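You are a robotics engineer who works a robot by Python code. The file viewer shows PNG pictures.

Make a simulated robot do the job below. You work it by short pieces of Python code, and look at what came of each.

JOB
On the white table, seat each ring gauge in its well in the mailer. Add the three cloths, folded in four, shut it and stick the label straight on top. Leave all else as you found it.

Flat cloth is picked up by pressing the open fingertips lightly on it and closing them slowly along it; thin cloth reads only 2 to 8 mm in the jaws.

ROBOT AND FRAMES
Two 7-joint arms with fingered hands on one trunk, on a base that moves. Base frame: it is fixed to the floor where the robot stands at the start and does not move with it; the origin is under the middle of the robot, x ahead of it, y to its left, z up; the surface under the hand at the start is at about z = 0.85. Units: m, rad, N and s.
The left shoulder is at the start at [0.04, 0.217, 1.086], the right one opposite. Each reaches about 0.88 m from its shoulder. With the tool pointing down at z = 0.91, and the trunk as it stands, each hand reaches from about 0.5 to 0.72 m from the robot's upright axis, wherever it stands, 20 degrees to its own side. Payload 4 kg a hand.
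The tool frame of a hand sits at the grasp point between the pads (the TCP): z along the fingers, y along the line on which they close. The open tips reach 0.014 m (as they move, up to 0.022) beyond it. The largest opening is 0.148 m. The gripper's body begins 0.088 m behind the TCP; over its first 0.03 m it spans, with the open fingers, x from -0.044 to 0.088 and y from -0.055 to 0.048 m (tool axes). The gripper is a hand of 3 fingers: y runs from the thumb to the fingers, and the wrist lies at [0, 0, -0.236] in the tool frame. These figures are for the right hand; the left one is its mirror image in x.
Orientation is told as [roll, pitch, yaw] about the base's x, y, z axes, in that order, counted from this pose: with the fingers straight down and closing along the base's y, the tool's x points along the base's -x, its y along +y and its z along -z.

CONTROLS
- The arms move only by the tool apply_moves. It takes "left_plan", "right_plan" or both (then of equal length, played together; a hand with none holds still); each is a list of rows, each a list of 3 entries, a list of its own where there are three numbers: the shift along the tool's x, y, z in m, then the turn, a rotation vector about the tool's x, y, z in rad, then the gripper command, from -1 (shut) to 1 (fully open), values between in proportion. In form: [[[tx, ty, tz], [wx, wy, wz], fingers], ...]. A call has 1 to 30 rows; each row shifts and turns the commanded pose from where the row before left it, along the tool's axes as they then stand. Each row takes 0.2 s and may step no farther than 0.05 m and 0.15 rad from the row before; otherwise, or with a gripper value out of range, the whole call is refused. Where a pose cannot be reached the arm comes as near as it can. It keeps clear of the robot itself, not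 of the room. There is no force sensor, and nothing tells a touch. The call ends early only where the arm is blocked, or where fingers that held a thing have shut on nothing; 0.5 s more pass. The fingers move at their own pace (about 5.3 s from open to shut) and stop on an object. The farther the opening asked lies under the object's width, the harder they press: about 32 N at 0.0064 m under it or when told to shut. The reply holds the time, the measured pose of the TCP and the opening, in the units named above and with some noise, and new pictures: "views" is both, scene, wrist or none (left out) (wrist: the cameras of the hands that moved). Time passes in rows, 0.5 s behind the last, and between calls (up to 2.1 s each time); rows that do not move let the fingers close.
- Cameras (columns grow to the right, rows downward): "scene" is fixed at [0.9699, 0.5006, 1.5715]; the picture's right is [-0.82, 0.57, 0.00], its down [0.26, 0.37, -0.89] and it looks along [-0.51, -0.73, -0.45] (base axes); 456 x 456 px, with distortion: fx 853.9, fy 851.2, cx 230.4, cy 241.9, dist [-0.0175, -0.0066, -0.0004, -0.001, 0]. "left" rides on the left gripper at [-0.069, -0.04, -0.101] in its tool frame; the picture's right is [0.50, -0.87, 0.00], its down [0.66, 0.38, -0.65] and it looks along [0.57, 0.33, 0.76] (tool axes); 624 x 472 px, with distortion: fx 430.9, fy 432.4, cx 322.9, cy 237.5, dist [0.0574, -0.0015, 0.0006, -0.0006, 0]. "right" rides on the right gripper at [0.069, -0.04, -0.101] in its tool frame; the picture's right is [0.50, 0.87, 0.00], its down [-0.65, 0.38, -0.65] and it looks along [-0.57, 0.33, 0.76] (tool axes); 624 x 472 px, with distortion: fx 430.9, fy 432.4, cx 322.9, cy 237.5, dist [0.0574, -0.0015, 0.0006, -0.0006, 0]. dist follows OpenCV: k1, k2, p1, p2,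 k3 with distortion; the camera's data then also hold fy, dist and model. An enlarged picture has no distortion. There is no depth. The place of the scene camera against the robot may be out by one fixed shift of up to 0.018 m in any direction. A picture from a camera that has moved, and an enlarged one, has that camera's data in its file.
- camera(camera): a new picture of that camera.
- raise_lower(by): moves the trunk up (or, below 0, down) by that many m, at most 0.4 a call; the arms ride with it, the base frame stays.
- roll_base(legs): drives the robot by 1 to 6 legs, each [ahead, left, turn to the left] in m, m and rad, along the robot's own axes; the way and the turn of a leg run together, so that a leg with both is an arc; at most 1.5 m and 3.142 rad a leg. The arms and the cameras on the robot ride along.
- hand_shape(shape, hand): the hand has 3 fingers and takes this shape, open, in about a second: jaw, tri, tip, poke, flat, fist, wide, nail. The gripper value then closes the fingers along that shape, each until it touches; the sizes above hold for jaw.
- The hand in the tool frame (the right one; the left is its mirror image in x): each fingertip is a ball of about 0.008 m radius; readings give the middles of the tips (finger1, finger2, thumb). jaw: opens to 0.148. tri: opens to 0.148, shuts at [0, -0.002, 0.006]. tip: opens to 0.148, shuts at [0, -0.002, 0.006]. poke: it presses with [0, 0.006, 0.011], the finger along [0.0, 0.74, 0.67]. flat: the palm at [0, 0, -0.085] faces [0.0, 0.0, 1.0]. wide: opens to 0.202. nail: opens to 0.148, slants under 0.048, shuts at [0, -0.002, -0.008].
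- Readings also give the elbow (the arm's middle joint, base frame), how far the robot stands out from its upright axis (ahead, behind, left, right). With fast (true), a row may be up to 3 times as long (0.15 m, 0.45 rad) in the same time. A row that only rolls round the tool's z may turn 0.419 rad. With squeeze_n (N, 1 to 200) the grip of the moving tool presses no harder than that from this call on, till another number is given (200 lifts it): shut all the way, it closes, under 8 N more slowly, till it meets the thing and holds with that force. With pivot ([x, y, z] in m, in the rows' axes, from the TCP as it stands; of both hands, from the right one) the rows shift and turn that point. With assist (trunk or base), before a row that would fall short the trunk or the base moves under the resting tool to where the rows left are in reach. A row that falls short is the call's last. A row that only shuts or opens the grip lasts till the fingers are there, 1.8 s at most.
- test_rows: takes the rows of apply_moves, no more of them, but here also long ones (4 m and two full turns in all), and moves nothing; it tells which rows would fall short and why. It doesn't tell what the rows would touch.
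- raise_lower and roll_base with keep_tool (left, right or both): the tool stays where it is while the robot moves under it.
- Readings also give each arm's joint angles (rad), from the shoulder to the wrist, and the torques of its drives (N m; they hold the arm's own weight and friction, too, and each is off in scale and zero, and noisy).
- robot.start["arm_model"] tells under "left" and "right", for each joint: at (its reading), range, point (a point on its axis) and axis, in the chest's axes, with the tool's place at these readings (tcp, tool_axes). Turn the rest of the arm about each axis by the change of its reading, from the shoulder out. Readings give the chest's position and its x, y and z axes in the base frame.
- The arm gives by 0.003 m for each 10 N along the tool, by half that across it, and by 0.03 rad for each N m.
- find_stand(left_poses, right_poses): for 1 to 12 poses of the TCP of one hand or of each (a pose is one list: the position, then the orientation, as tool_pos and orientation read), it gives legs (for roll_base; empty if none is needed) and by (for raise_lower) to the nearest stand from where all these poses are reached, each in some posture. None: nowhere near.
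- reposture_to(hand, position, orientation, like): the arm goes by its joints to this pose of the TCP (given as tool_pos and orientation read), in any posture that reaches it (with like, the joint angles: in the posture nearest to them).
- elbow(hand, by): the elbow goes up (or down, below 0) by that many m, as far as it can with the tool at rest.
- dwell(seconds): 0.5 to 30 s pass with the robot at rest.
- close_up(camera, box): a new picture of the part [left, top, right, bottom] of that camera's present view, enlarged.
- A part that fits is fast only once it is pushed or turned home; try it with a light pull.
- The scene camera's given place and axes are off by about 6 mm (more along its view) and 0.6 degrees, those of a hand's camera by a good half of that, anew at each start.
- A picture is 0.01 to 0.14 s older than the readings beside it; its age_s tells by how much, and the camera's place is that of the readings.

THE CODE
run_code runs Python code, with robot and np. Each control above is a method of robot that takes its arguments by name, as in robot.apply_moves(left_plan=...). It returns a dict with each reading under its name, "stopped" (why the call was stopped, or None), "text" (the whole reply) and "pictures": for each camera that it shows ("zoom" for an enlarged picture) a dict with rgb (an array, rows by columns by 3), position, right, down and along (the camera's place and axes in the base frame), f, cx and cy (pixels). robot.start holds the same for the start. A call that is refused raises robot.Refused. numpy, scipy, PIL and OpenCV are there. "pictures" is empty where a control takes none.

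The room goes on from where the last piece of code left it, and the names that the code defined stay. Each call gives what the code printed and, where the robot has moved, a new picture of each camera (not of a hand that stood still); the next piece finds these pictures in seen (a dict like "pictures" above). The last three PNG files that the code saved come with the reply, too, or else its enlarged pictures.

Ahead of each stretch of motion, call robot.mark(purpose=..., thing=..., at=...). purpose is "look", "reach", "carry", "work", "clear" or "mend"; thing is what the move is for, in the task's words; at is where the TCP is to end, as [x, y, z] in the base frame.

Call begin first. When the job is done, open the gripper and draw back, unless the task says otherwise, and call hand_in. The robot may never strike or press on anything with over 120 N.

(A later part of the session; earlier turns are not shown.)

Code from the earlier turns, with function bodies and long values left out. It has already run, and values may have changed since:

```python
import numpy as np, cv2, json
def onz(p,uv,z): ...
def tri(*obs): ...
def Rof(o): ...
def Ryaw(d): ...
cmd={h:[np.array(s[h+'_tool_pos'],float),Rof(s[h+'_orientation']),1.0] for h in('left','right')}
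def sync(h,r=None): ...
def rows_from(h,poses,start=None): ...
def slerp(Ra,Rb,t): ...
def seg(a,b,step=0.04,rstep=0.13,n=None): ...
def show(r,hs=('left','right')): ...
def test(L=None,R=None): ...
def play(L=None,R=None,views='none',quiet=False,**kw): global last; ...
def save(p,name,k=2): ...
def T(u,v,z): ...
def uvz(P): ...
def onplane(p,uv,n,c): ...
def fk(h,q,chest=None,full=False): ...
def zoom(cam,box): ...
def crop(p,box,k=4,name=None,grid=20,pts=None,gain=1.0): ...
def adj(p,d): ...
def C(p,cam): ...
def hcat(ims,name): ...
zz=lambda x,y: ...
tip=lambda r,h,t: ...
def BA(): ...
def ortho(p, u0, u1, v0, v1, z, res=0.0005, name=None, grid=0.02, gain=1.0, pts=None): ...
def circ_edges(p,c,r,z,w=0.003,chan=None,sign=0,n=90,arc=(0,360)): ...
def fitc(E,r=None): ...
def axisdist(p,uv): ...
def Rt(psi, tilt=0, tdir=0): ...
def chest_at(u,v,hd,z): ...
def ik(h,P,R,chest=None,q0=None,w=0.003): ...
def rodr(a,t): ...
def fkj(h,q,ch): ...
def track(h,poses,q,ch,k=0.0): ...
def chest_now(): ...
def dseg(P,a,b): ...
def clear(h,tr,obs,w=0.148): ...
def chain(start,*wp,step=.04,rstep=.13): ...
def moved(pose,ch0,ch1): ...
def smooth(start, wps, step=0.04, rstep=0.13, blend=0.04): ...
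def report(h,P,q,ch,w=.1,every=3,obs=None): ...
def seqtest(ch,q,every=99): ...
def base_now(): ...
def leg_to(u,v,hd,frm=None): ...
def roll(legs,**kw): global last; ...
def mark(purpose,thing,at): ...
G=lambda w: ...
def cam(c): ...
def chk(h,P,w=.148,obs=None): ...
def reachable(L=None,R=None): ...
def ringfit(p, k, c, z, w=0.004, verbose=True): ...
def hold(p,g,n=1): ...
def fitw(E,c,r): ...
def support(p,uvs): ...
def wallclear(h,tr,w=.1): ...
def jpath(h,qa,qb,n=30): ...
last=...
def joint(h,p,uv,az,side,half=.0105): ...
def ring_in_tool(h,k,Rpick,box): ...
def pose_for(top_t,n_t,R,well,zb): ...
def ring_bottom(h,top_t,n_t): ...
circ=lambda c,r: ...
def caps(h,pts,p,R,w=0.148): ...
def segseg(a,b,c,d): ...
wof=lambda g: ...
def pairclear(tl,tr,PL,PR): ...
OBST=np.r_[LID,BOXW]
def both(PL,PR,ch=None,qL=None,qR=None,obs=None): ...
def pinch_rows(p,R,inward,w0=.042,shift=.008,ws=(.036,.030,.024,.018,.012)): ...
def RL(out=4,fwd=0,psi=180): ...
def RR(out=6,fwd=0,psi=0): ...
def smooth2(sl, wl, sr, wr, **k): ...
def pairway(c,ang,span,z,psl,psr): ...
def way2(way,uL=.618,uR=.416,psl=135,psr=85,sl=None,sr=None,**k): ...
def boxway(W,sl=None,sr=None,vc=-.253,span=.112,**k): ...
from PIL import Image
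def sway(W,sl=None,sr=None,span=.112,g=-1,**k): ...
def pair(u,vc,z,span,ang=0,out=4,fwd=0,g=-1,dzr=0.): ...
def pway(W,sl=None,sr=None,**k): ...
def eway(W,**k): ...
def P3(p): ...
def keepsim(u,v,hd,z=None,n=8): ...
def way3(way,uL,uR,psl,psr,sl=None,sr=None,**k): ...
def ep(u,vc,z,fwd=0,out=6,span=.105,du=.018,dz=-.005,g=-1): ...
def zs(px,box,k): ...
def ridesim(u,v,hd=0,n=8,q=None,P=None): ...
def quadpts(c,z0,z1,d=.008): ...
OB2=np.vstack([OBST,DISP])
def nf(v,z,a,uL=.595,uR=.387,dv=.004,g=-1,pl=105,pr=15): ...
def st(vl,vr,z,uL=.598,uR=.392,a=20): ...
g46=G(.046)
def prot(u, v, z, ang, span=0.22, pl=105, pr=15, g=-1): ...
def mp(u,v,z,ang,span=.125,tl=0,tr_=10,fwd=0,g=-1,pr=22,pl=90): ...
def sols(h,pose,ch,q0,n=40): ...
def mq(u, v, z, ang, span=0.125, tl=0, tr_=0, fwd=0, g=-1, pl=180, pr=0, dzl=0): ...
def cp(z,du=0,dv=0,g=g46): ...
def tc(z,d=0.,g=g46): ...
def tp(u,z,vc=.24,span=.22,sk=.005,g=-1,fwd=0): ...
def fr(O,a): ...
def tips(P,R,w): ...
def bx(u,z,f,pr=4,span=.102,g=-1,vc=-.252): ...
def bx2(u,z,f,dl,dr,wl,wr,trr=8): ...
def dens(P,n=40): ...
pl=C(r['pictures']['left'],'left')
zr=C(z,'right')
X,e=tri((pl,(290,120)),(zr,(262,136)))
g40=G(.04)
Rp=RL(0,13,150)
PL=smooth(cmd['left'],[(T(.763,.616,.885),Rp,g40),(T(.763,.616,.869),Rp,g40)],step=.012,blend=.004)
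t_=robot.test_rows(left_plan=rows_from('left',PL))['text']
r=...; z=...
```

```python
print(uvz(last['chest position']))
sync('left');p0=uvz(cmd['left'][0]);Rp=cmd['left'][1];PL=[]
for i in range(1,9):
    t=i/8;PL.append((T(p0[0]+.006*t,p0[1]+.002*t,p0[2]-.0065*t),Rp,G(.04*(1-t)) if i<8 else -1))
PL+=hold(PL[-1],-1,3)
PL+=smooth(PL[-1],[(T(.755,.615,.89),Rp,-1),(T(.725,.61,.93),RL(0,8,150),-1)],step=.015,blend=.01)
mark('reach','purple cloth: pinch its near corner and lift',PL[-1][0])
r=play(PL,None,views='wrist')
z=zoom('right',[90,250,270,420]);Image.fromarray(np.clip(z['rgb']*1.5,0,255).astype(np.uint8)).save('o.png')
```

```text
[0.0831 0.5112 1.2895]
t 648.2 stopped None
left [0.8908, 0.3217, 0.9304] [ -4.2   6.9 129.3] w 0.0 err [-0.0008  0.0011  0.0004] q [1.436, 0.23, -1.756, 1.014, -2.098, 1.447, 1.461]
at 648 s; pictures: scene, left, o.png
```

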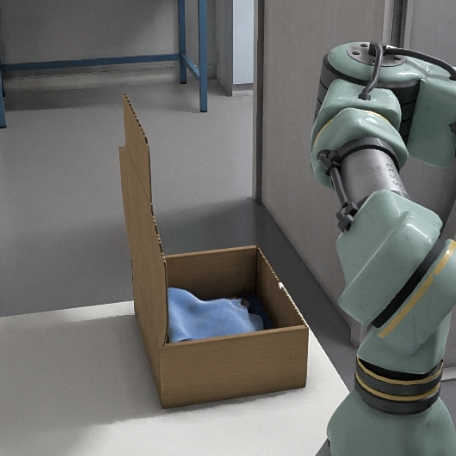

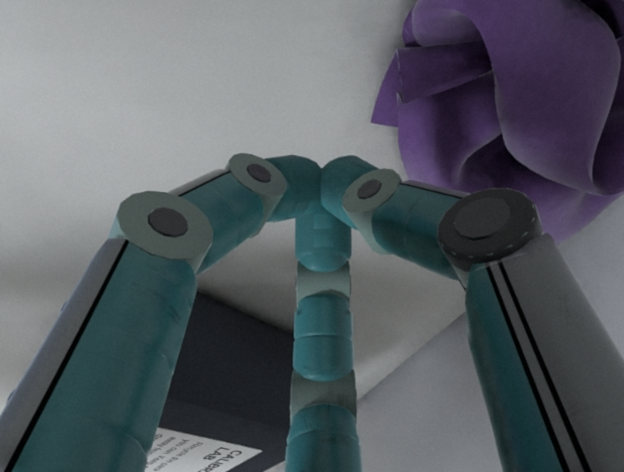

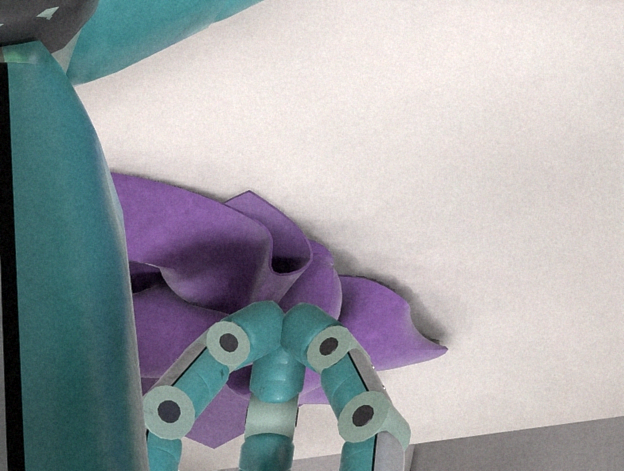

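```python
z=zoom('left',[360,0,540,180]);zl=C(z,'left');Image.fromarray(np.clip(z['rgb']*2.4,0,255).astype(np.uint8)).save('o.png')
z=zoom('right',[135,305,215,385]);zr2=C(z,'right');Image.fromarray(np.clip(z['rgb']*1.6,0,255).astype(np.uint8)).save('o2.png')
print(z['rgb'].shape)
```

```text
(471, 624, 3)
at 648 s; pictures: o.png, o2.png
```

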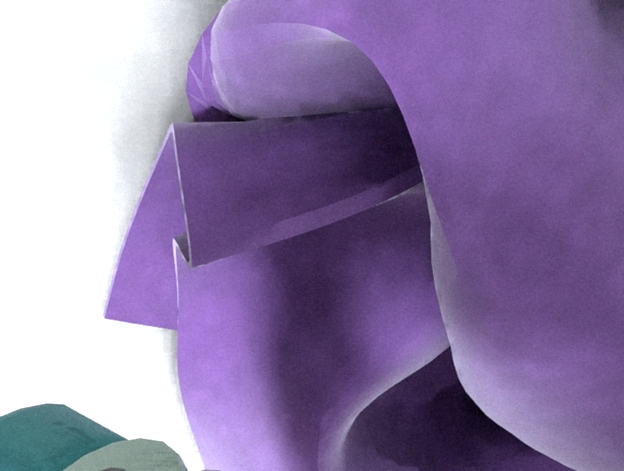

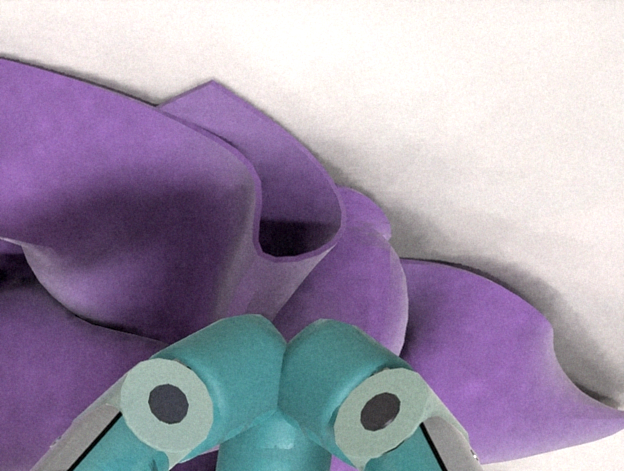

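```python
RE=dens([(214,82),(270,125),(320,170),(341,205),(338,240),(305,257),(272,257),(258,240),(260,190),(240,160),(160,107),(0,58)],12)
for px in[(105,317),(135,215),(173,125),(182,200),(189,265),(175,240),(177,300),(180,390)]:
    res=[(tri((zl,px),(zr2,tuple(q)))) for q in RE];E=np.array([x[1][0] for x in res])
    loc=[i for i in range(len(E)) if E[i]<.0015 and E[i]==E[max(0,i-6):i+7].min()]
    print(px,[(RE[i].round().tolist(),uvz(res[i][0]).round(3).tolist()) for i in loc])
for zz in(.865,.875,.885):print(zz,uvz(onz(zl,(420,183),zz)).round(3),uvz(onz(zr2,(245,315),zz)).round(3),'next fold',uvz(onz(zl,(380,70),zz)).round(3),uvz(onz(zl,(425,175),zz)).round(3))
```

```text
(105, 317) [([214.0, 82.0], [0.76, 0.609, 0.853]), ([275.0, 257.0], [0.743, 0.622, 0.886]), ([259.0, 213.0], [0.747, 0.619, 0.878]), ([240.0, 160.0], [0.752, 0.615, 0.868]), ([240.0, 160.0], [0.752, 0.615, 0.868])]
(135, 215) [([284.0, 137.0], [0.753, 0.627, 0.854]), ([320.0, 249.0], [0.743, 0.634, 0.877])]
(173, 125) [([341.0, 205.0], [0.748, 0.643, 0.86]), ([341.0, 205.0], [0.748, 0.643, 0.86])]
(182, 200) [([255.0, 113.0], [0.764, 0.63, 0.844]), ([308.0, 255.0], [0.748, 0.638, 0.875])]
(189, 265) [([258.0, 240.0], [0.755, 0.63, 0.875]), ([258.0, 240.0], [0.755, 0.63, 0.875]), ([218.0, 146.0], [0.766, 0.625, 0.855])]
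(175, 240) [([219.0, 86.0], [0.769, 0.623, 0.842]), ([287.0, 257.0], [0.749, 0.633, 0.878]), ([260.0, 190.0], [0.757, 0.629, 0.864]), ([260.0, 190.0], [0.757, 0.629, 0.864])]
(177, 300) [([189.0, 126.0], [0.768, 0.618, 0.855])]
(180, 390) [([102.0, 89.0], [0.779, 0.604, 0.855])]
0.865 [0.785 0.654 0.865] [0.779 0.665 0.865] next fold [0.767 0.663 0.865] [0.785 0.655 0.865]
0.875 [0.778 0.656 0.875] [0.769 0.652 0.875] next fold [0.761 0.664 0.875] [0.777 0.657 0.875]
0.885 [0.771 0.657 0.885] [0.759 0.639 0.885] next fold [0.755 0.665 0.885] [0.77  0.658 0.885]
at 648 s; pictures: none, as the robot has not moved
```

```python
mark('mend','purple cloth: its near corner, again',T(.7635,.618,.863))
roll([[.03,0,0]])
g44=G(.044);Rp=RL(0,4,156)
PL=seg(cmd['left'],(T(.7635,.618,.905),Rp,g44),n=9)+seg((T(.7635,.618,.905),Rp,g44),(T(.7635,.618,.8635),Rp,g44),n=4)
t_=robot.test_rows(left_plan=rows_from('left',PL))['text'];print(t_)
if t_.startswith('every'):
    r=play(PL,None,views='wrist')
    print([uvz(np.array(last['left_tool_pos'])+Rof(last['left_orientation'])@np.array(t)).round(3) for t in last['left_fingertips']])
    z=zoom('right',[120,290,250,410]);Image.fromarray(np.clip(z['rgb']*1.5,0,255).astype(np.uint8)).save('o.png')
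```

```text
t 650.0 stopped None base [0.1033 0.5139 0.    ] hd -0.09577115754910576 [0.2752, 0.4461, -0.356] chest [0.1111 0.5114 1.2896]
left [0.752  0.611  0.9312] [ -4.2972   6.9901 149.6166]
right [0.5308 0.3603 1.0602] [ 0.1146 -0.2865 44.8226]
every row is in reach
left fingertips at the last pose, as now bent (base frame): [[0.925, 0.315, 0.855], [0.934, 0.306, 0.856], [0.937, 0.319, 0.857]]
t 653.2 stopped None
left [0.9318, 0.3133, 0.8665] [ -1.5   3.5 135.6] w 0.0438 err [ 0.0013 -0.0014  0.003 ] q [1.306, 0.049, -1.724, 0.517, -2.0, 1.417, 1.246]
[array([0.737, 0.615, 0.858]), array([0.783, 0.593, 0.862]), array([0.777, 0.644, 0.861])]
at 653 s; pictures: scene, right, left, o.png
```

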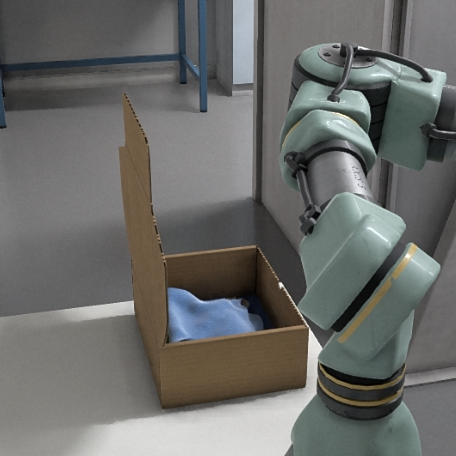

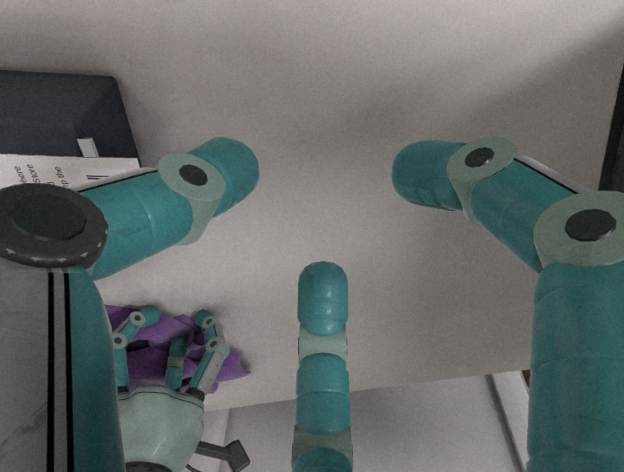

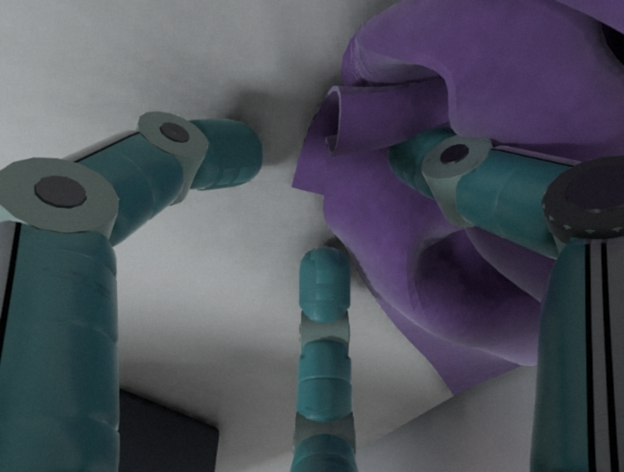

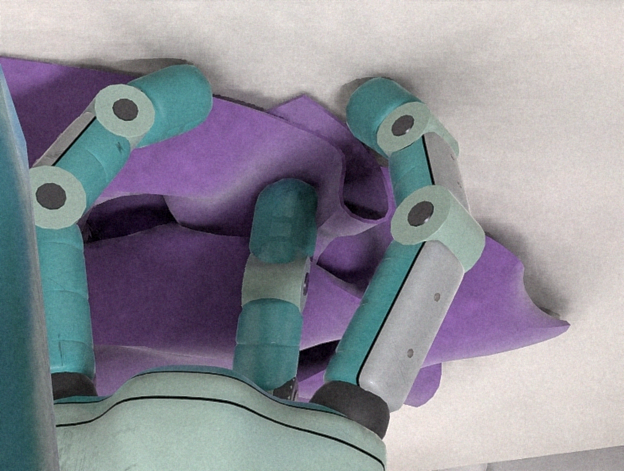

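```python
PL=[]
for i in range(1,10):
    t=i/9;PL.append((T(.7635-.003*t,.618+.008*t,.8635-.002*t),Rp,G(.044*(1-t)) if i<9 else -1))
PL+=hold(PL[-1],-1,3)
PL+=smooth(PL[-1],[(T(.752,.624,.885),Rp,-1),(T(.735,.62,.915),Rp,-1)],step=.012,blend=.01)
mark('reach','purple cloth: pinch its near corner and lift',PL[-1][0])
r=play(PL,None,views='wrist')
z=zoom('right',[90,250,270,420]);Image.fromarray(np.clip(z['rgb']*1.5,0,255).astype(np.uint8)).save('o.png')
```

```text
t 658.0 stopped None
left [0.905, 0.3261, 0.9142] [ -1.4   3.4 135.6] w 0.0099 err [ 0.0006 -0.0004 -0.0008] q [1.412, 0.241, -1.754, 0.997, -2.061, 1.484, 1.51]
at 658 s; pictures: scene, left, o.png
```

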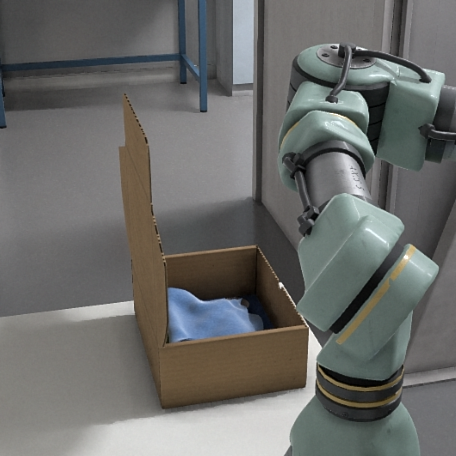

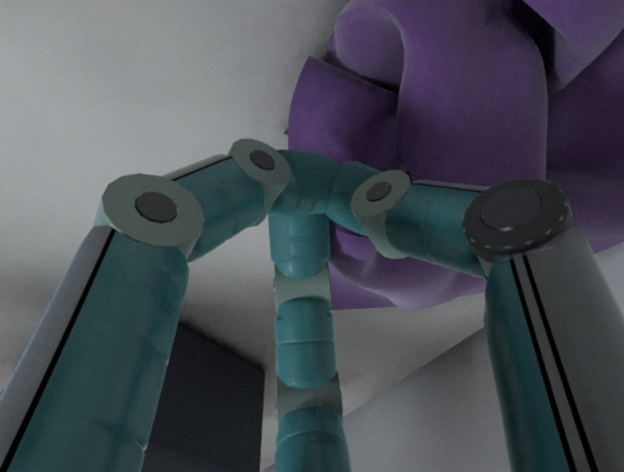

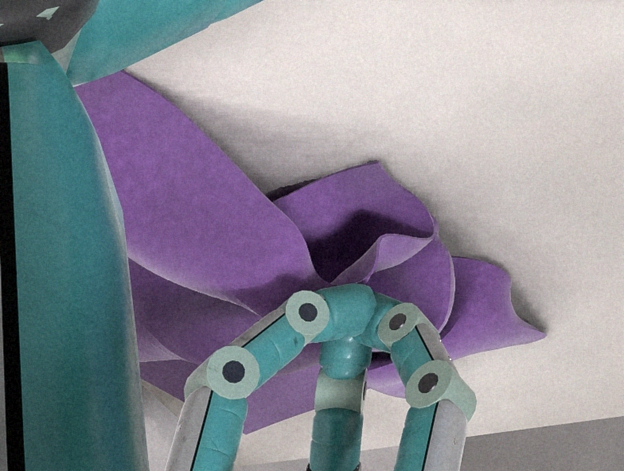

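```python
PL=smooth(cmd['left'],[(T(.66,.625,.93),Rt(158),-1),(T(.54,.64,.93),Rt(160),-1)],step=.025,blend=.02)
o=both(PL,[tuple(cmd['right'])]*len(PL),obs=OB2)
mark('work','purple cloth: draw it out from the wall',PL[-1][0])
r=play(PL,None,views='wrist');pl=C(r['pictures']['left'],'left');pr_=C(cam('right'),'right')
_=hcat([ortho(pl,.48,.92,.48,.82,.858,res=.0006,gain=1.8),ortho(pr_,.48,.92,.48,.82,.858,res=.0006,gain=1.4)],'o')
```

```text
left rows 9 err 0.0 box (0.126, 'prox', 0) wall (0.119, 'elbow', 8) q [ 1.43  0.57 -1.8   1.93 -2.27  1.59  2.16] elb [0.47 0.9  1.24]
right rows 9 err 0.0 box (0.167, 'fing', 0) wall (0.327, 'prox', 0) q [ 1.74  0.66 -1.78  2.07 -2.02  1.69  1.66] elb [0.45 0.09 1.34]
pair (0.167, 'wrist', 'prox', 6)
STOPPED t: 660.2
left_tool_pos: [0.7302, 0.413, 0.9299]
left_orientation: [-0.004, 0.002, 2.435]
left_grip_width: 0.0
left_shape: jaw
left_fingertips: [[-0.0075, 0.0032, 0.007], [0.0045, 0.004, 0.0064], [0.0, -0.0073, 0.0073]]
left_joint angles: [1.424, 0.574, -1.785, 1.944, -2.285, 1.607, 2.152]
left_joint torques: [9.97, 2.69, 6.59, 1.1, 0.03, -0.05, 0.08]
left_elbow: [0.748, 0.684, 1.237]
right_tool_pos: [0.624, 0.154, 1.0596]
right_orientation: [0.004, -0.004, 0.428]
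right_grip_width: 0.0473
right_shape: jaw
right_fingertips: [[0.0271, 0.0164, 0.0054], [-0.0265, 0.0157, 0.0061], [0.0, -0.0309, 0.0054]]
right_joint angles: [1.747, 0.66, -1.778, 2.073, -2.014, 1.695, 1.667]
right_joint torques: [17.51, 0.17, 6.23, 0.9, -0.18, -0.22, -0.43]
right_elbow: [0.453, -0.067, 1.338]
left joints allow a turn about the tool's z of: [5.411, -1.396]
trunk travel left (down, up): [-0.46, 0.046]
robot x, y, heading: [0.2751, 0.4461, -0.356]
stands out: [0.5, 0.28, 0.46, 0.49]
chest position: [0.2818, 0.4417, 1.2896]
chest axes: [[0.9373, -0.3485, -0.0044], [0.3485, 0.9373, 0.0001], [0.0041, -0.0016, 1.0]]
stopped in row 9 (left hand): the held thing left the tool; the commanded pose is now the measured one
t 660.2 stopped stopped in row 9 (left hand): the held thing left the tool; the commanded pose is now the measured one
left [0.7302, 0.413, 0.9299] [ -0.2   0.1 139.5] w 0.0 err [0. 0. 0.] q [1.424, 0.574, -1.785, 1.944, -2.285, 1.607, 2.152]
at 660 s; pictures: scene, left, o.png
```

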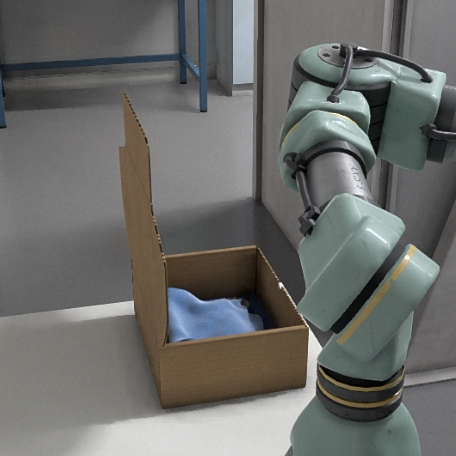

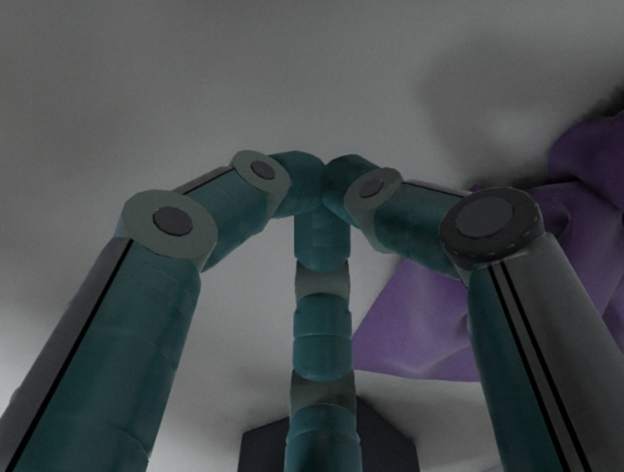

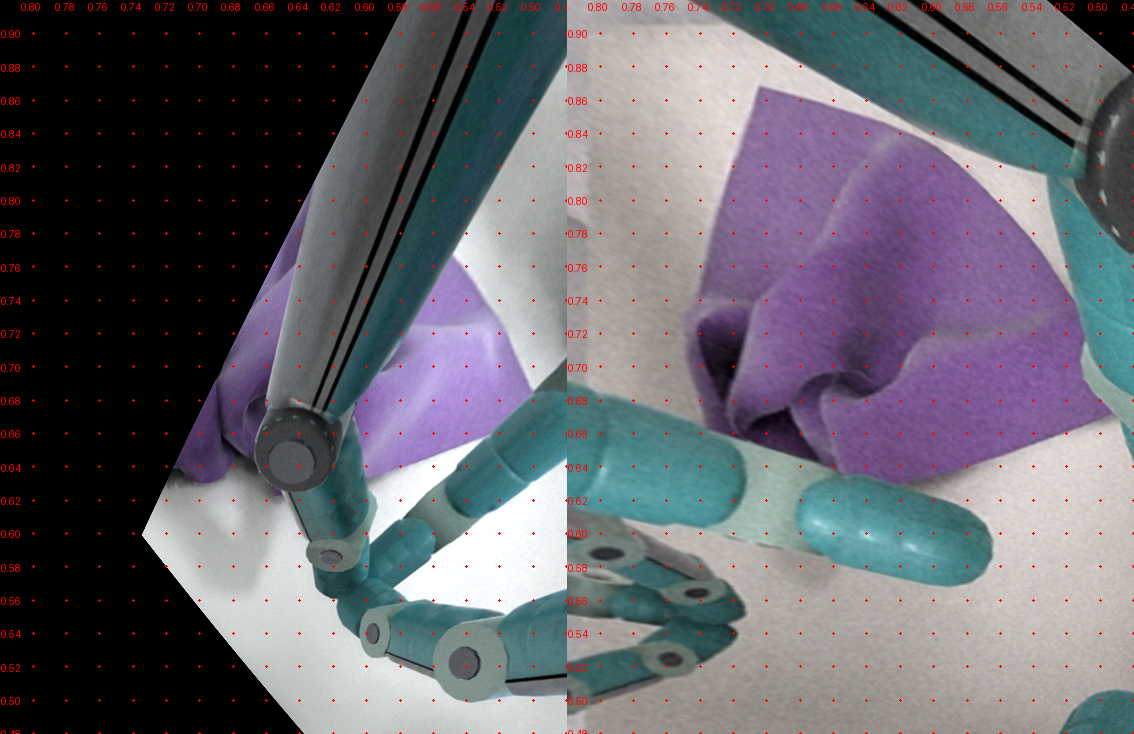

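```python
prevR=pr_
PL=smooth(cmd['left'],[(T(.59,.665,.985),RL(0,10,178),g46)],step=.02)
o=both(PL,[tuple(cmd['right'])]*len(PL),obs=OB2)
mark('reach','purple cloth: a corner',T(.64,.66,.865))
r=play(PL,None,views='wrist');pl=C(r['pictures']['left'],'left');pr_=C(cam('right'),'right')
_=hcat([ortho(pl,.56,.90,.46,.80,.858,res=.0005,gain=1.8),ortho(pr_,.56,.90,.46,.80,.858,res=.0005,gain=1.4)],'o')
```

```text
left rows 5 err 0.0 box (0.171, 'prox', 0) wall (0.095, 'elbow', 4) q [ 1.49  0.64 -1.71  1.96 -2.38  1.66  2.4 ] elb [0.46 0.93 1.26]
right rows 5 err 0.0 box (0.167, 'fing', 0) wall (0.327, 'prox', 0) q [ 1.74  0.66 -1.78  2.07 -2.01  1.69  1.66] elb [0.45 0.1  1.34]
pair (0.177, 'wrist', 'prox', 0)
t 661.9 stopped None
left [0.7845, 0.419, 0.9847] [ -0.5  10.  157.5] w 0.0452 err [ 0.0004 -0.     -0.0003] q [1.492, 0.651, -1.703, 1.983, -2.386, 1.672, 2.402]
at 662 s; pictures: scene, left, o.png
```

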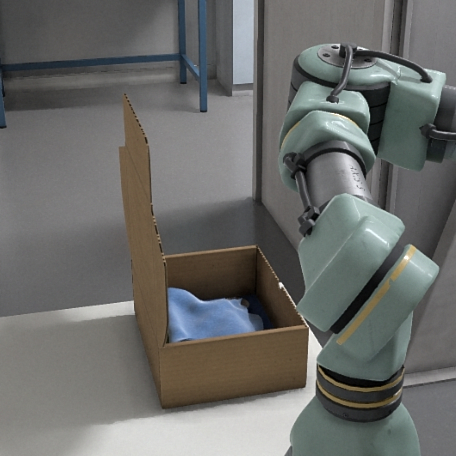

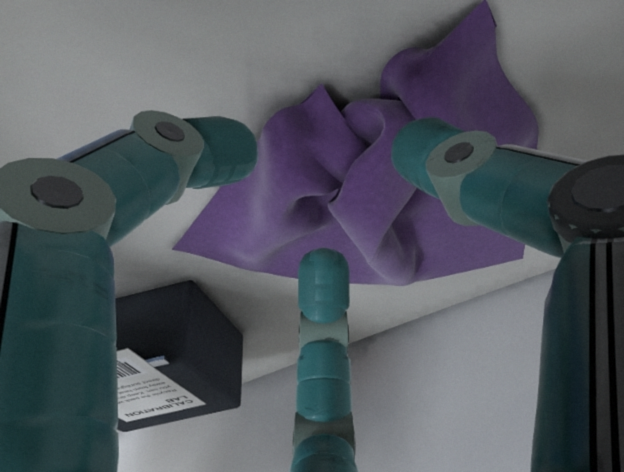

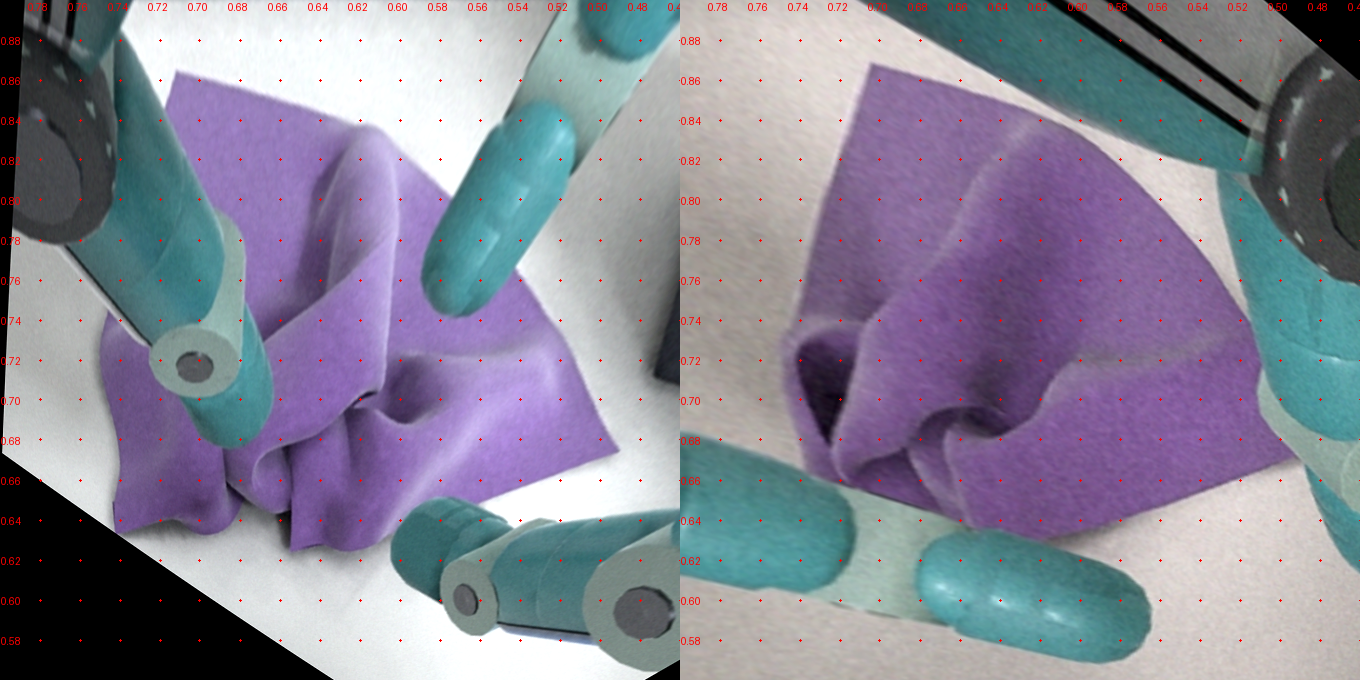

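```python
z=zoom('left',[370,0,560,150]);za=C(z,'left');a=Image.fromarray(np.clip(z['rgb']*2.2,0,255).astype(np.uint8))
z=zoom('left',[250,60,410,200]);zb=C(z,'left');b=Image.fromarray(np.clip(z['rgb']*2.2,0,255).astype(np.uint8))
_=hcat([a,b],'o')
z=zoom('right',[120,270,340,440]);zr=C(z,'right');Image.fromarray(np.clip(z['rgb']*1.5,0,255).astype(np.uint8)).save('o2.png')
```

```text
at 662 s; pictures: o.png, o2.png
```

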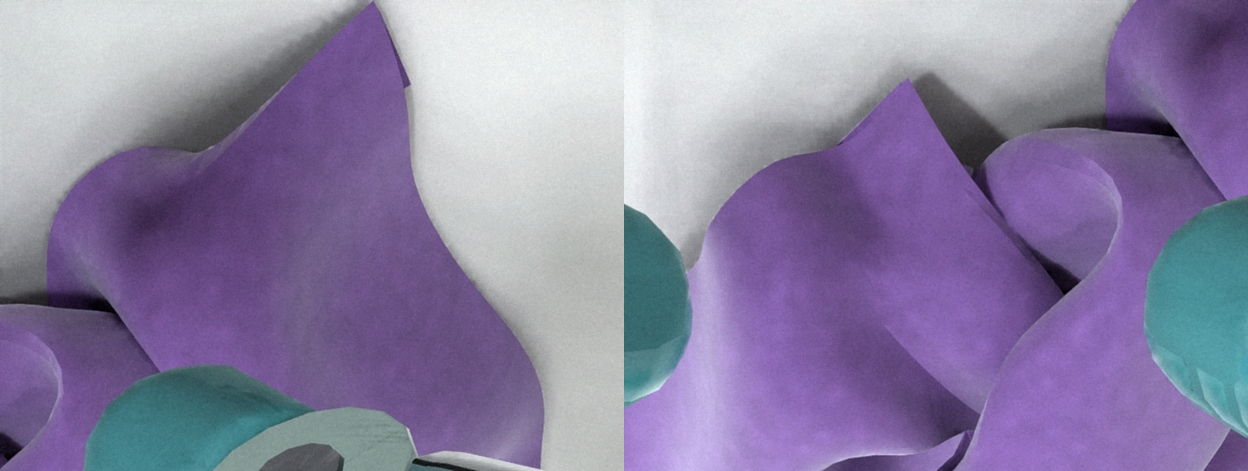

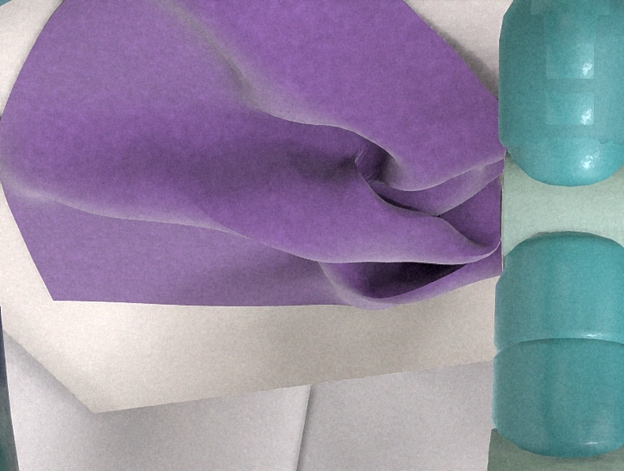

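```python
c3=uvz(onz(pl,(172,249),.853));c2=uvz(onz(pl,(523,258),.853));print(c3,c2,uvz(onz(pl,(215,193),.853)),uvz(onz(pl,(240,268),.853)))
print('disp',[uvz(onz(pl,p,.85)).round(3) for p in[(192,281),(243,333)]],[uvz(onz(pl,p,.925)).round(3) for p in[(126,349),(205,405),(240,406),(122,431)]])
Rq=Rt(50,4,250)
PR=smooth(cmd['right'],[(T(.66,.50,.99),Rq,g46),(T(.6835,.516,.92),Rq,g46),(T(.6835,.516,.862),Rq,g46)],step=.03,blend=.02)
PL=smooth(cmd['left'],[(T(.62,.70,1.04),RL(0,4,165),g46)],step=.02);PL+=[PL[-1]]*(len(PR)-len(PL))
o=both(PL,PR,obs=OB2)
for nm,a,b,rr in caps('right',*o[1][-1][2:],.046): print(nm,round(dseg(OB2,a,b)-rr,3),end='; ')
```

```text
[0.6787 0.4857 0.853 ] [0.8733 0.7128 0.853 ] [0.6541 0.5514 0.853 ] [0.7296 0.5099 0.853 ]
disp [array([0.721, 0.464, 0.85 ]), array([0.82 , 0.438, 0.85 ])] [array([0.68 , 0.456, 0.925]), array([0.793, 0.421, 0.925]), array([0.818, 0.44 , 0.925]), array([0.784, 0.328, 0.925])]
left rows 13 err 0.0 box (0.204, 'fing', 0) wall (0.087, 'elbow', 12) q [ 1.64  0.67 -1.72  1.78 -2.13  1.71  1.9 ] elb [0.45 0.93 1.31]
right rows 13 err 0.0 box (0.016, 'prox', 12) wall (0.169, 'prox', 10) q [ 1.33 -0.08 -1.88  0.75 -1.98  1.5   1.13] elb [0.5  0.36 1.2 ]
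pair (0.069, 'prox', 'wrist', 12)
upper 0.264; elbow 0.249; fore1 0.201; fore 0.151; wrist 0.134; neck 0.044; palm 0.025; cam 0.031; prox 0.049; fing 0.056; prox 0.089; fing 0.082; prox 0.016; fing 0.018;
at 662 s; pictures: none, as the robot has not moved
```

```python
def boxpts(cs,z0,z1,n=14):
    cs=np.array(cs);P=[]
    for a,b in zip(cs,np.roll(cs,-1,0)):
        for t in np.linspace(0,1,n):
            for z_ in np.linspace(z0,z1,max(1,int((z1-z0)/.006))): P.append(T(*(a+(b-a)*t),z_))
    return np.array(P)
DSP=np.vstack([boxpts([(.721,.464),(.82,.44),(.787,.328),(.687,.36)],.85,.925,20),boxpts([(.68,.462),(.793,.425),(.769,.355),(.66,.391)],.925,.925,20)])
for ps in(50,58):
  for v_ in(.514,.518):
    Rq=Rt(ps,4,250);tr=track('right',[(T(.685,v_,.864),Rq,g46)]*2,o[1][-1][0],chest_now())
    print(ps,v_,[(nm,round(dseg(DSP,a,b)-rr,3)) for nm,a,b,rr in caps('right',*tr[-1][2:],.046) if dseg(DSP,a,b)-rr<.035],np.round(tips(tr[-1][3],Rq,.046),3).tolist())
```

```text
50 0.514 [('palm', np.float64(0.023)), ('cam', np.float64(0.033)), ('prox', np.float64(0.007)), ('fing', np.float64(0.009))] [[0.656, 0.503, 0.859], [0.69, 0.544, 0.856], [0.709, 0.494, 0.859]]
50 0.518 [('palm', np.float64(0.026)), ('cam', np.float64(0.033)), ('prox', np.float64(0.011)), ('fing', np.float64(0.013))] [[0.656, 0.507, 0.859], [0.69, 0.548, 0.856], [0.709, 0.498, 0.859]]
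58 0.514 [('palm', np.float64(0.023)), ('cam', np.float64(0.034)), ('prox', np.float64(0.015)), ('fing', np.float64(0.016))] [[0.657, 0.499, 0.86], [0.686, 0.544, 0.856], [0.711, 0.497, 0.858]]
58 0.518 [('palm', np.float64(0.026)), ('cam', np.float64(0.034)), ('prox', np.float64(0.018)), ('fing', np.float64(0.02))] [[0.658, 0.503, 0.86], [0.686, 0.549, 0.856], [0.711, 0.501, 0.858]]
at 662 s; pictures: none, as the robot has not moved
```

```python
Rq=Rt(54,2,250)
PR=smooth(cmd['right'],[(T(.665,.505,.99),Rq,g46),(T(.686,.515,.93),Rq,g46),(T(.686,.515,.90),Rq,g46)],step=.03,blend=.02)
PL=smooth(cmd['left'],[(T(.60,.70,1.04),RL(0,4,165),g46)],step=.02);PL+=[PL[-1]]*(len(PR)-len(PL))
o=both(PL,PR,obs=np.vstack([OBST,DSP]))
mark('reach','purple cloth: the corner by the dispenser',T(.686,.515,.862))
r=play(PL,PR,views='wrist');pl=C(r['pictures']['left'],'left');pr_=C(r['pictures']['right'],'right')
_=ortho(pr_,.62,.78,.44,.60,.853,res=.0003,gain=1.4,name='o',grid=.01)
```

```text
left rows 12 err 0.0 box (0.206, 'fing', 0) wall (0.078, 'elbow', 3) q [ 1.64  0.7  -1.72  1.87 -2.14  1.72  1.96] elb [0.45 0.94 1.31]
right rows 12 err 0.0 box (0.015, 'fing', 11) wall (0.165, 'prox', 11) q [ 1.41 -0.01 -1.86  0.89 -1.97  1.52  1.11] elb [0.51 0.33 1.22]
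pair (0.091, 'prox', 'wrist', 11)
t 665.6 stopped None
left [0.8062, 0.4479, 1.0395] [ -1.    3.8 144.5] w 0.0455 err [ 0.0006 -0.0005 -0.0005] q [1.639, 0.703, -1.707, 1.881, -2.15, 1.73, 1.957]
right [0.8236, 0.2444, 0.8994] [-0.5  1.9 33.4] w 0.0473 err [ 0.0015 -0.0006 -0.0006] q [1.415, -0.007, -1.862, 0.92, -1.976, 1.518, 1.133]
at 666 s; pictures: scene, right, left, o.png
```

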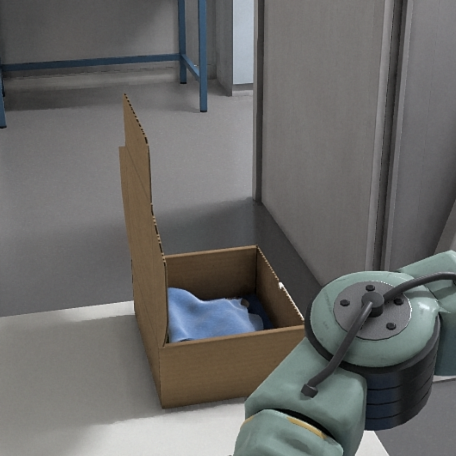

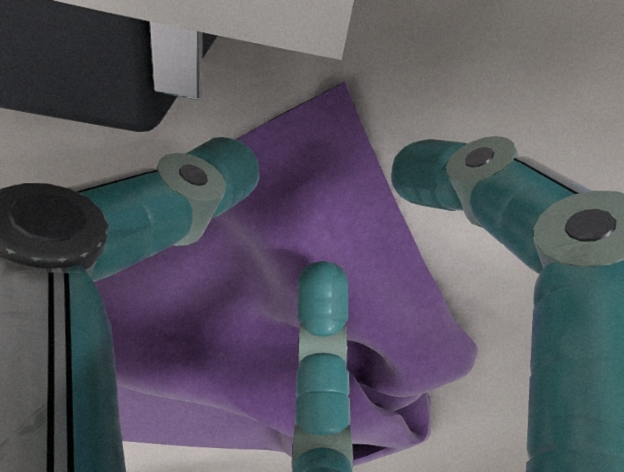

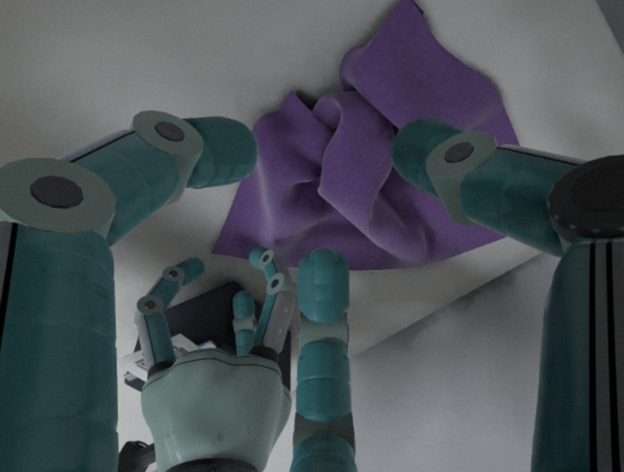

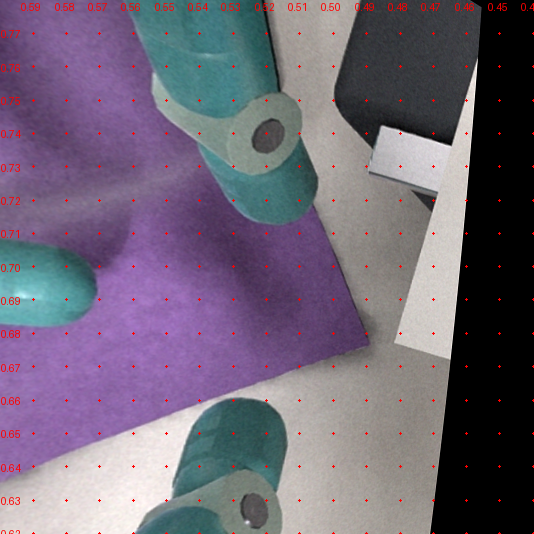

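```python
Rq=Rt(61,1,250)
PR=seg(cmd['right'],(T(.6855,.5165,.885),Rq,g46),n=2);PR+=seg(PR[-1],(T(.6855,.5165,.861),Rq,g46),n=3)
PR+=hold(PR[-1],g46,1)
for i in range(1,10):
    t=i/9;PR.append((T(.6855+.002*t,.5165+.005*t,.861),Rq,G(.046*(1-t)) if i<9 else -1))
PR+=hold(PR[-1],-1,3)
PR+=smooth(PR[-1],[(T(.67,.53,.90),Rq,-1)],step=.012)
mark('reach','purple cloth: pinch the corner',PR[-1][0])
r=play(None,PR,views='wrist');cam_l=cam('left');Image.fromarray(np.clip(cam_l['rgb']*1.6,0,255).astype(np.uint8)).save('o.png')
```

```text
t 672.6 stopped None
right [0.8135, 0.264, 0.8993] [-0.2  1.1 40.7] w 0.0194 err [ 0.0012 -0.0006 -0.0007] q [1.422, 0.002, -1.866, 1.012, -1.983, 1.492, 1.101]
at 673 s; pictures: scene, right, o.png
```

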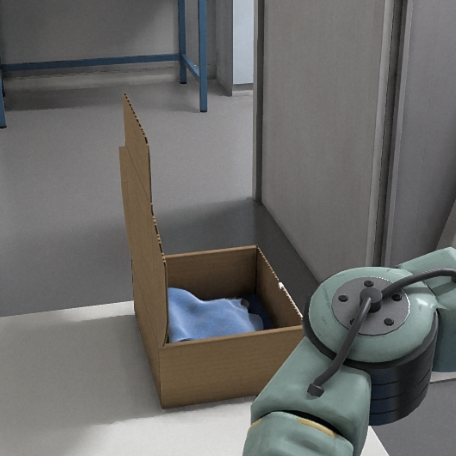

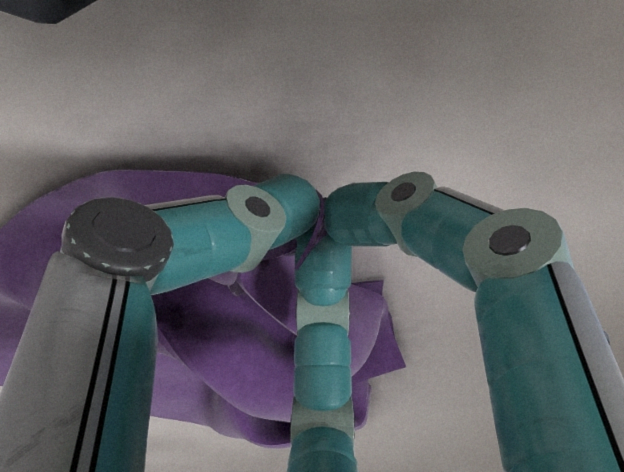

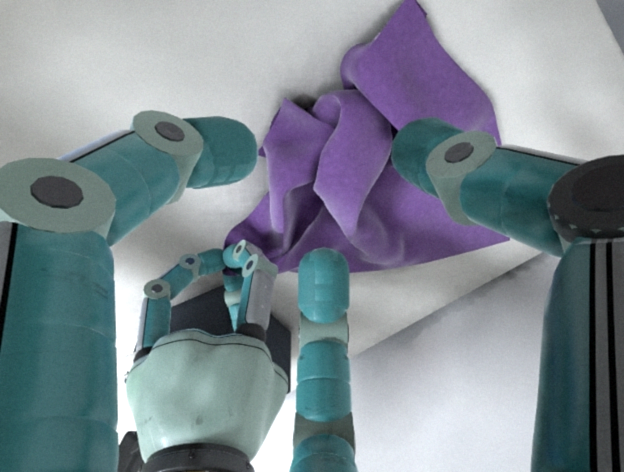

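```python
PR=smooth(cmd['right'],[(T(.60,.505,.915),Rt(66),-1),(T(.53,.46,.92),Rt(72),-1)],step=.02)
PL=seg(cmd['left'],(T(.66,.69,1.02),Rt(140),g46),n=len(PR))
o=both(PL,PR,obs=np.vstack([OBST,DSP]))
mark('work','purple cloth: draw it out by the corner',T(.44,.36,.92))
r=play(PL,PR)
if not r['stopped']:
    roll([leg_to(.013,.414,0)])
pl=C(cam('left'),'left');pr_=C(cam('right'),'right')
_=hcat([ortho(pl,.36,.80,.30,.76,.856,res=.0007,gain=1.8),ortho(pr_,.36,.80,.30,.76,.856,res=.0007,gain=1.4)],'o')
```

```text
left rows 10 err 0.0 box (0.209, 'fing', 9) wall (0.081, 'elbow', 0) q [ 1.63  0.54 -1.78  1.5  -2.01  1.67  1.32] elb [0.48 0.9  1.3 ]
right rows 10 err 0.0 box (0.035, 'prox', 2) wall (0.188, 'prox', 0) q [ 1.5   0.35 -1.92  1.87 -2.18  1.46  1.46] elb [0.5  0.2  1.25]
pair (0.076, 'prox', 'wrist', 0)
t 675.5 stopped None
left [0.8587, 0.4169, 1.0197] [  0.1  -0.2 119.7] w 0.0455 err [ 0.0003 -0.0013 -0.0003] q [1.632, 0.552, -1.777, 1.515, -2.018, 1.679, 1.319]
right [0.6573, 0.2468, 0.9197] [ 0.2  0.  51.6] w 0.0194 err [ 0.0006 -0.0008 -0.0003] q [1.496, 0.346, -1.916, 1.874, -2.185, 1.471, 1.464]
t 677.7 stopped None base [0.0202 0.4105 0.    ] hd 0.05646436048368892 [0.1614, 0.378, -0.353] chest [0.0257 0.4133 1.2895]
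left [0.5735 0.5907 1.0188] [  0.2292  -0.1146 140.2201]
right [0.4446 0.3607 0.9195] [ 0.1146  0.1146 71.9808]
at 678 s; pictures: scene, right, left, o.png
```

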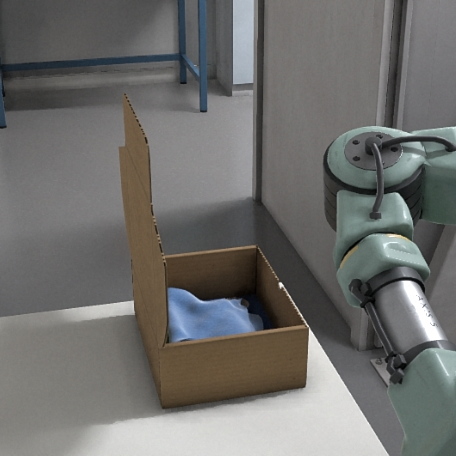

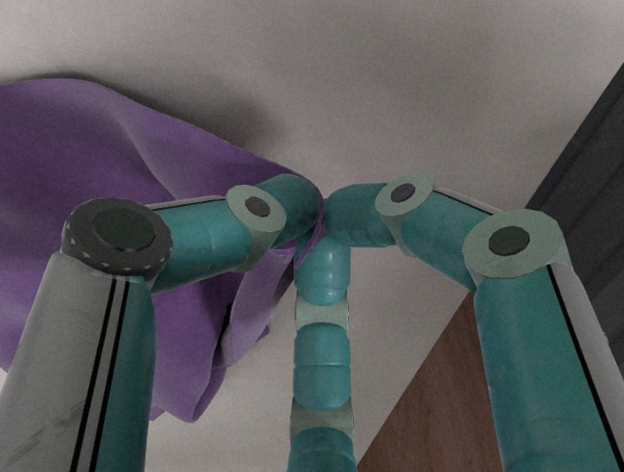

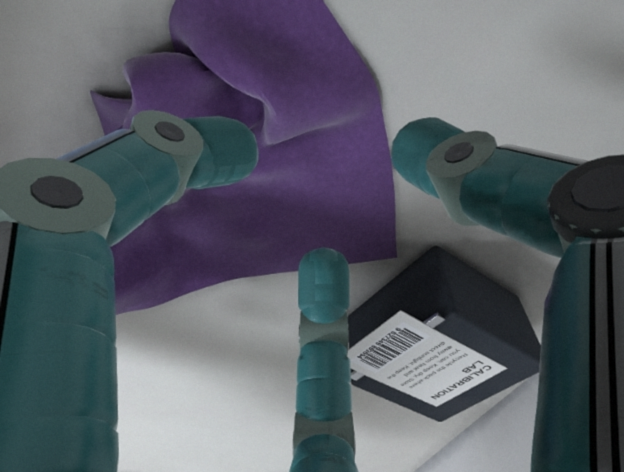

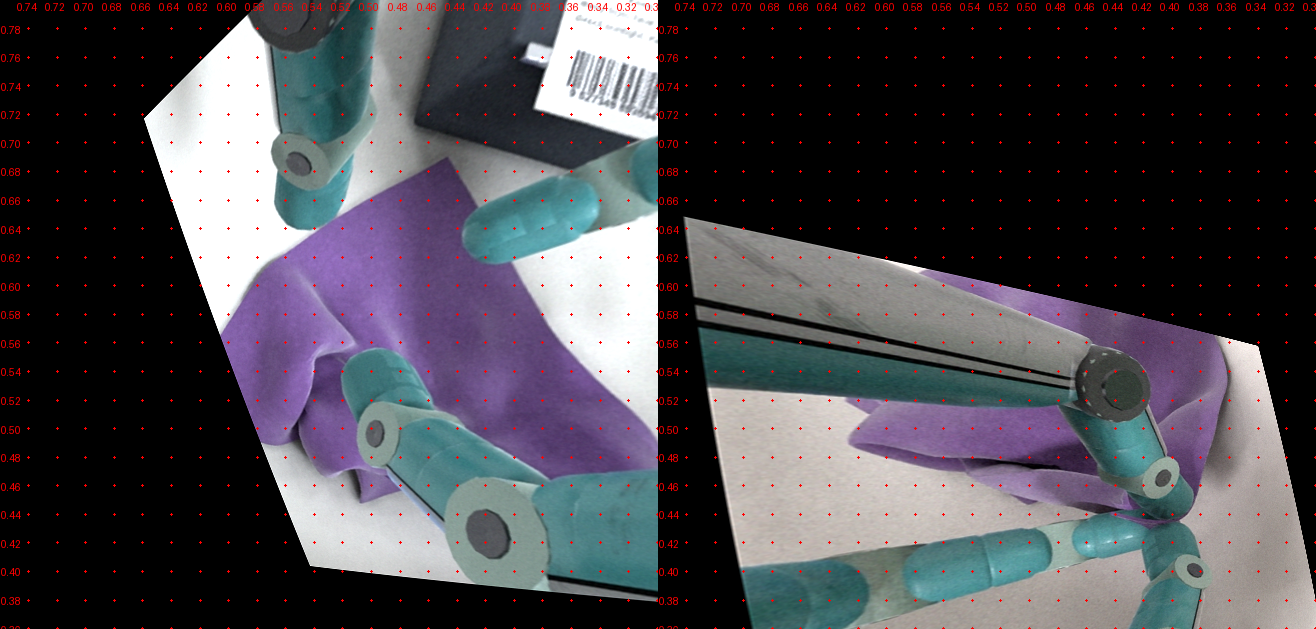

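```python
PR=smooth(cmd['right'],[(T(.395,.345,.915),Rt(55),-1)],step=.012)
PL=seg(cmd['left'],(T(.615,.50,.985),Rt(125),g46),n=len(PR))
o=both(PL,PR,obs=np.vstack([OBST,DSP]))
mark('work','purple cloth: draw it out by the corner',T(.335,.345,.915))
r=play(PL,PR)
if not r['stopped']:
    roll([leg_to(-.04,.39,0)])
pl=C(cam('left'),'left');pr_=C(cam('right'),'right')
_=ortho(pl,.36,.72,.28,.66,.854,res=.0005,gain=1.8,name='o')
```

```text
left rows 5 err 0.0 box (0.073, 'fing', 4) wall (0.236, 'prox', 4) q [ 1.56  0.25 -1.79  1.16 -1.98  1.62  1.03] elb [0.42 0.69 1.28]
right rows 5 err 0.0001 box (0.182, 'prox', 0) wall (0.406, 'prox', 0) q [ 1.44  0.41 -1.9   2.06 -2.32  1.54  1.87] elb [0.4  0.08 1.23]
pair (0.161, 'palm', 'wrist', 0)
t 680.2 stopped None
left [0.7491, 0.2558, 0.9859] [ -0.2   0.1 104.9] w 0.0455 err [-0.0012  0.0002  0.0009] q [1.562, 0.269, -1.791, 1.196, -1.988, 1.621, 1.049]
right [0.49, 0.1864, 0.9148] [ 0.1  0.  34.7] w 0.0194 err [-0.0002 -0.0001 -0.0002] q [1.435, 0.407, -1.892, 2.065, -2.328, 1.555, 1.874]
t 682.1 stopped None base [-0.04    0.3949  0.    ] hd 0.06184038466359298 [0.0995, 0.3842, -0.351] chest [-0.0329  0.3909  1.2895]
left [0.5566 0.4787 0.9837] [ -0.1146   0.     125.2086]
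right [0.3377 0.3243 0.9137] [ 0.     -0.1146 55.0785]
at 682 s; pictures: scene, right, left, o.png
```

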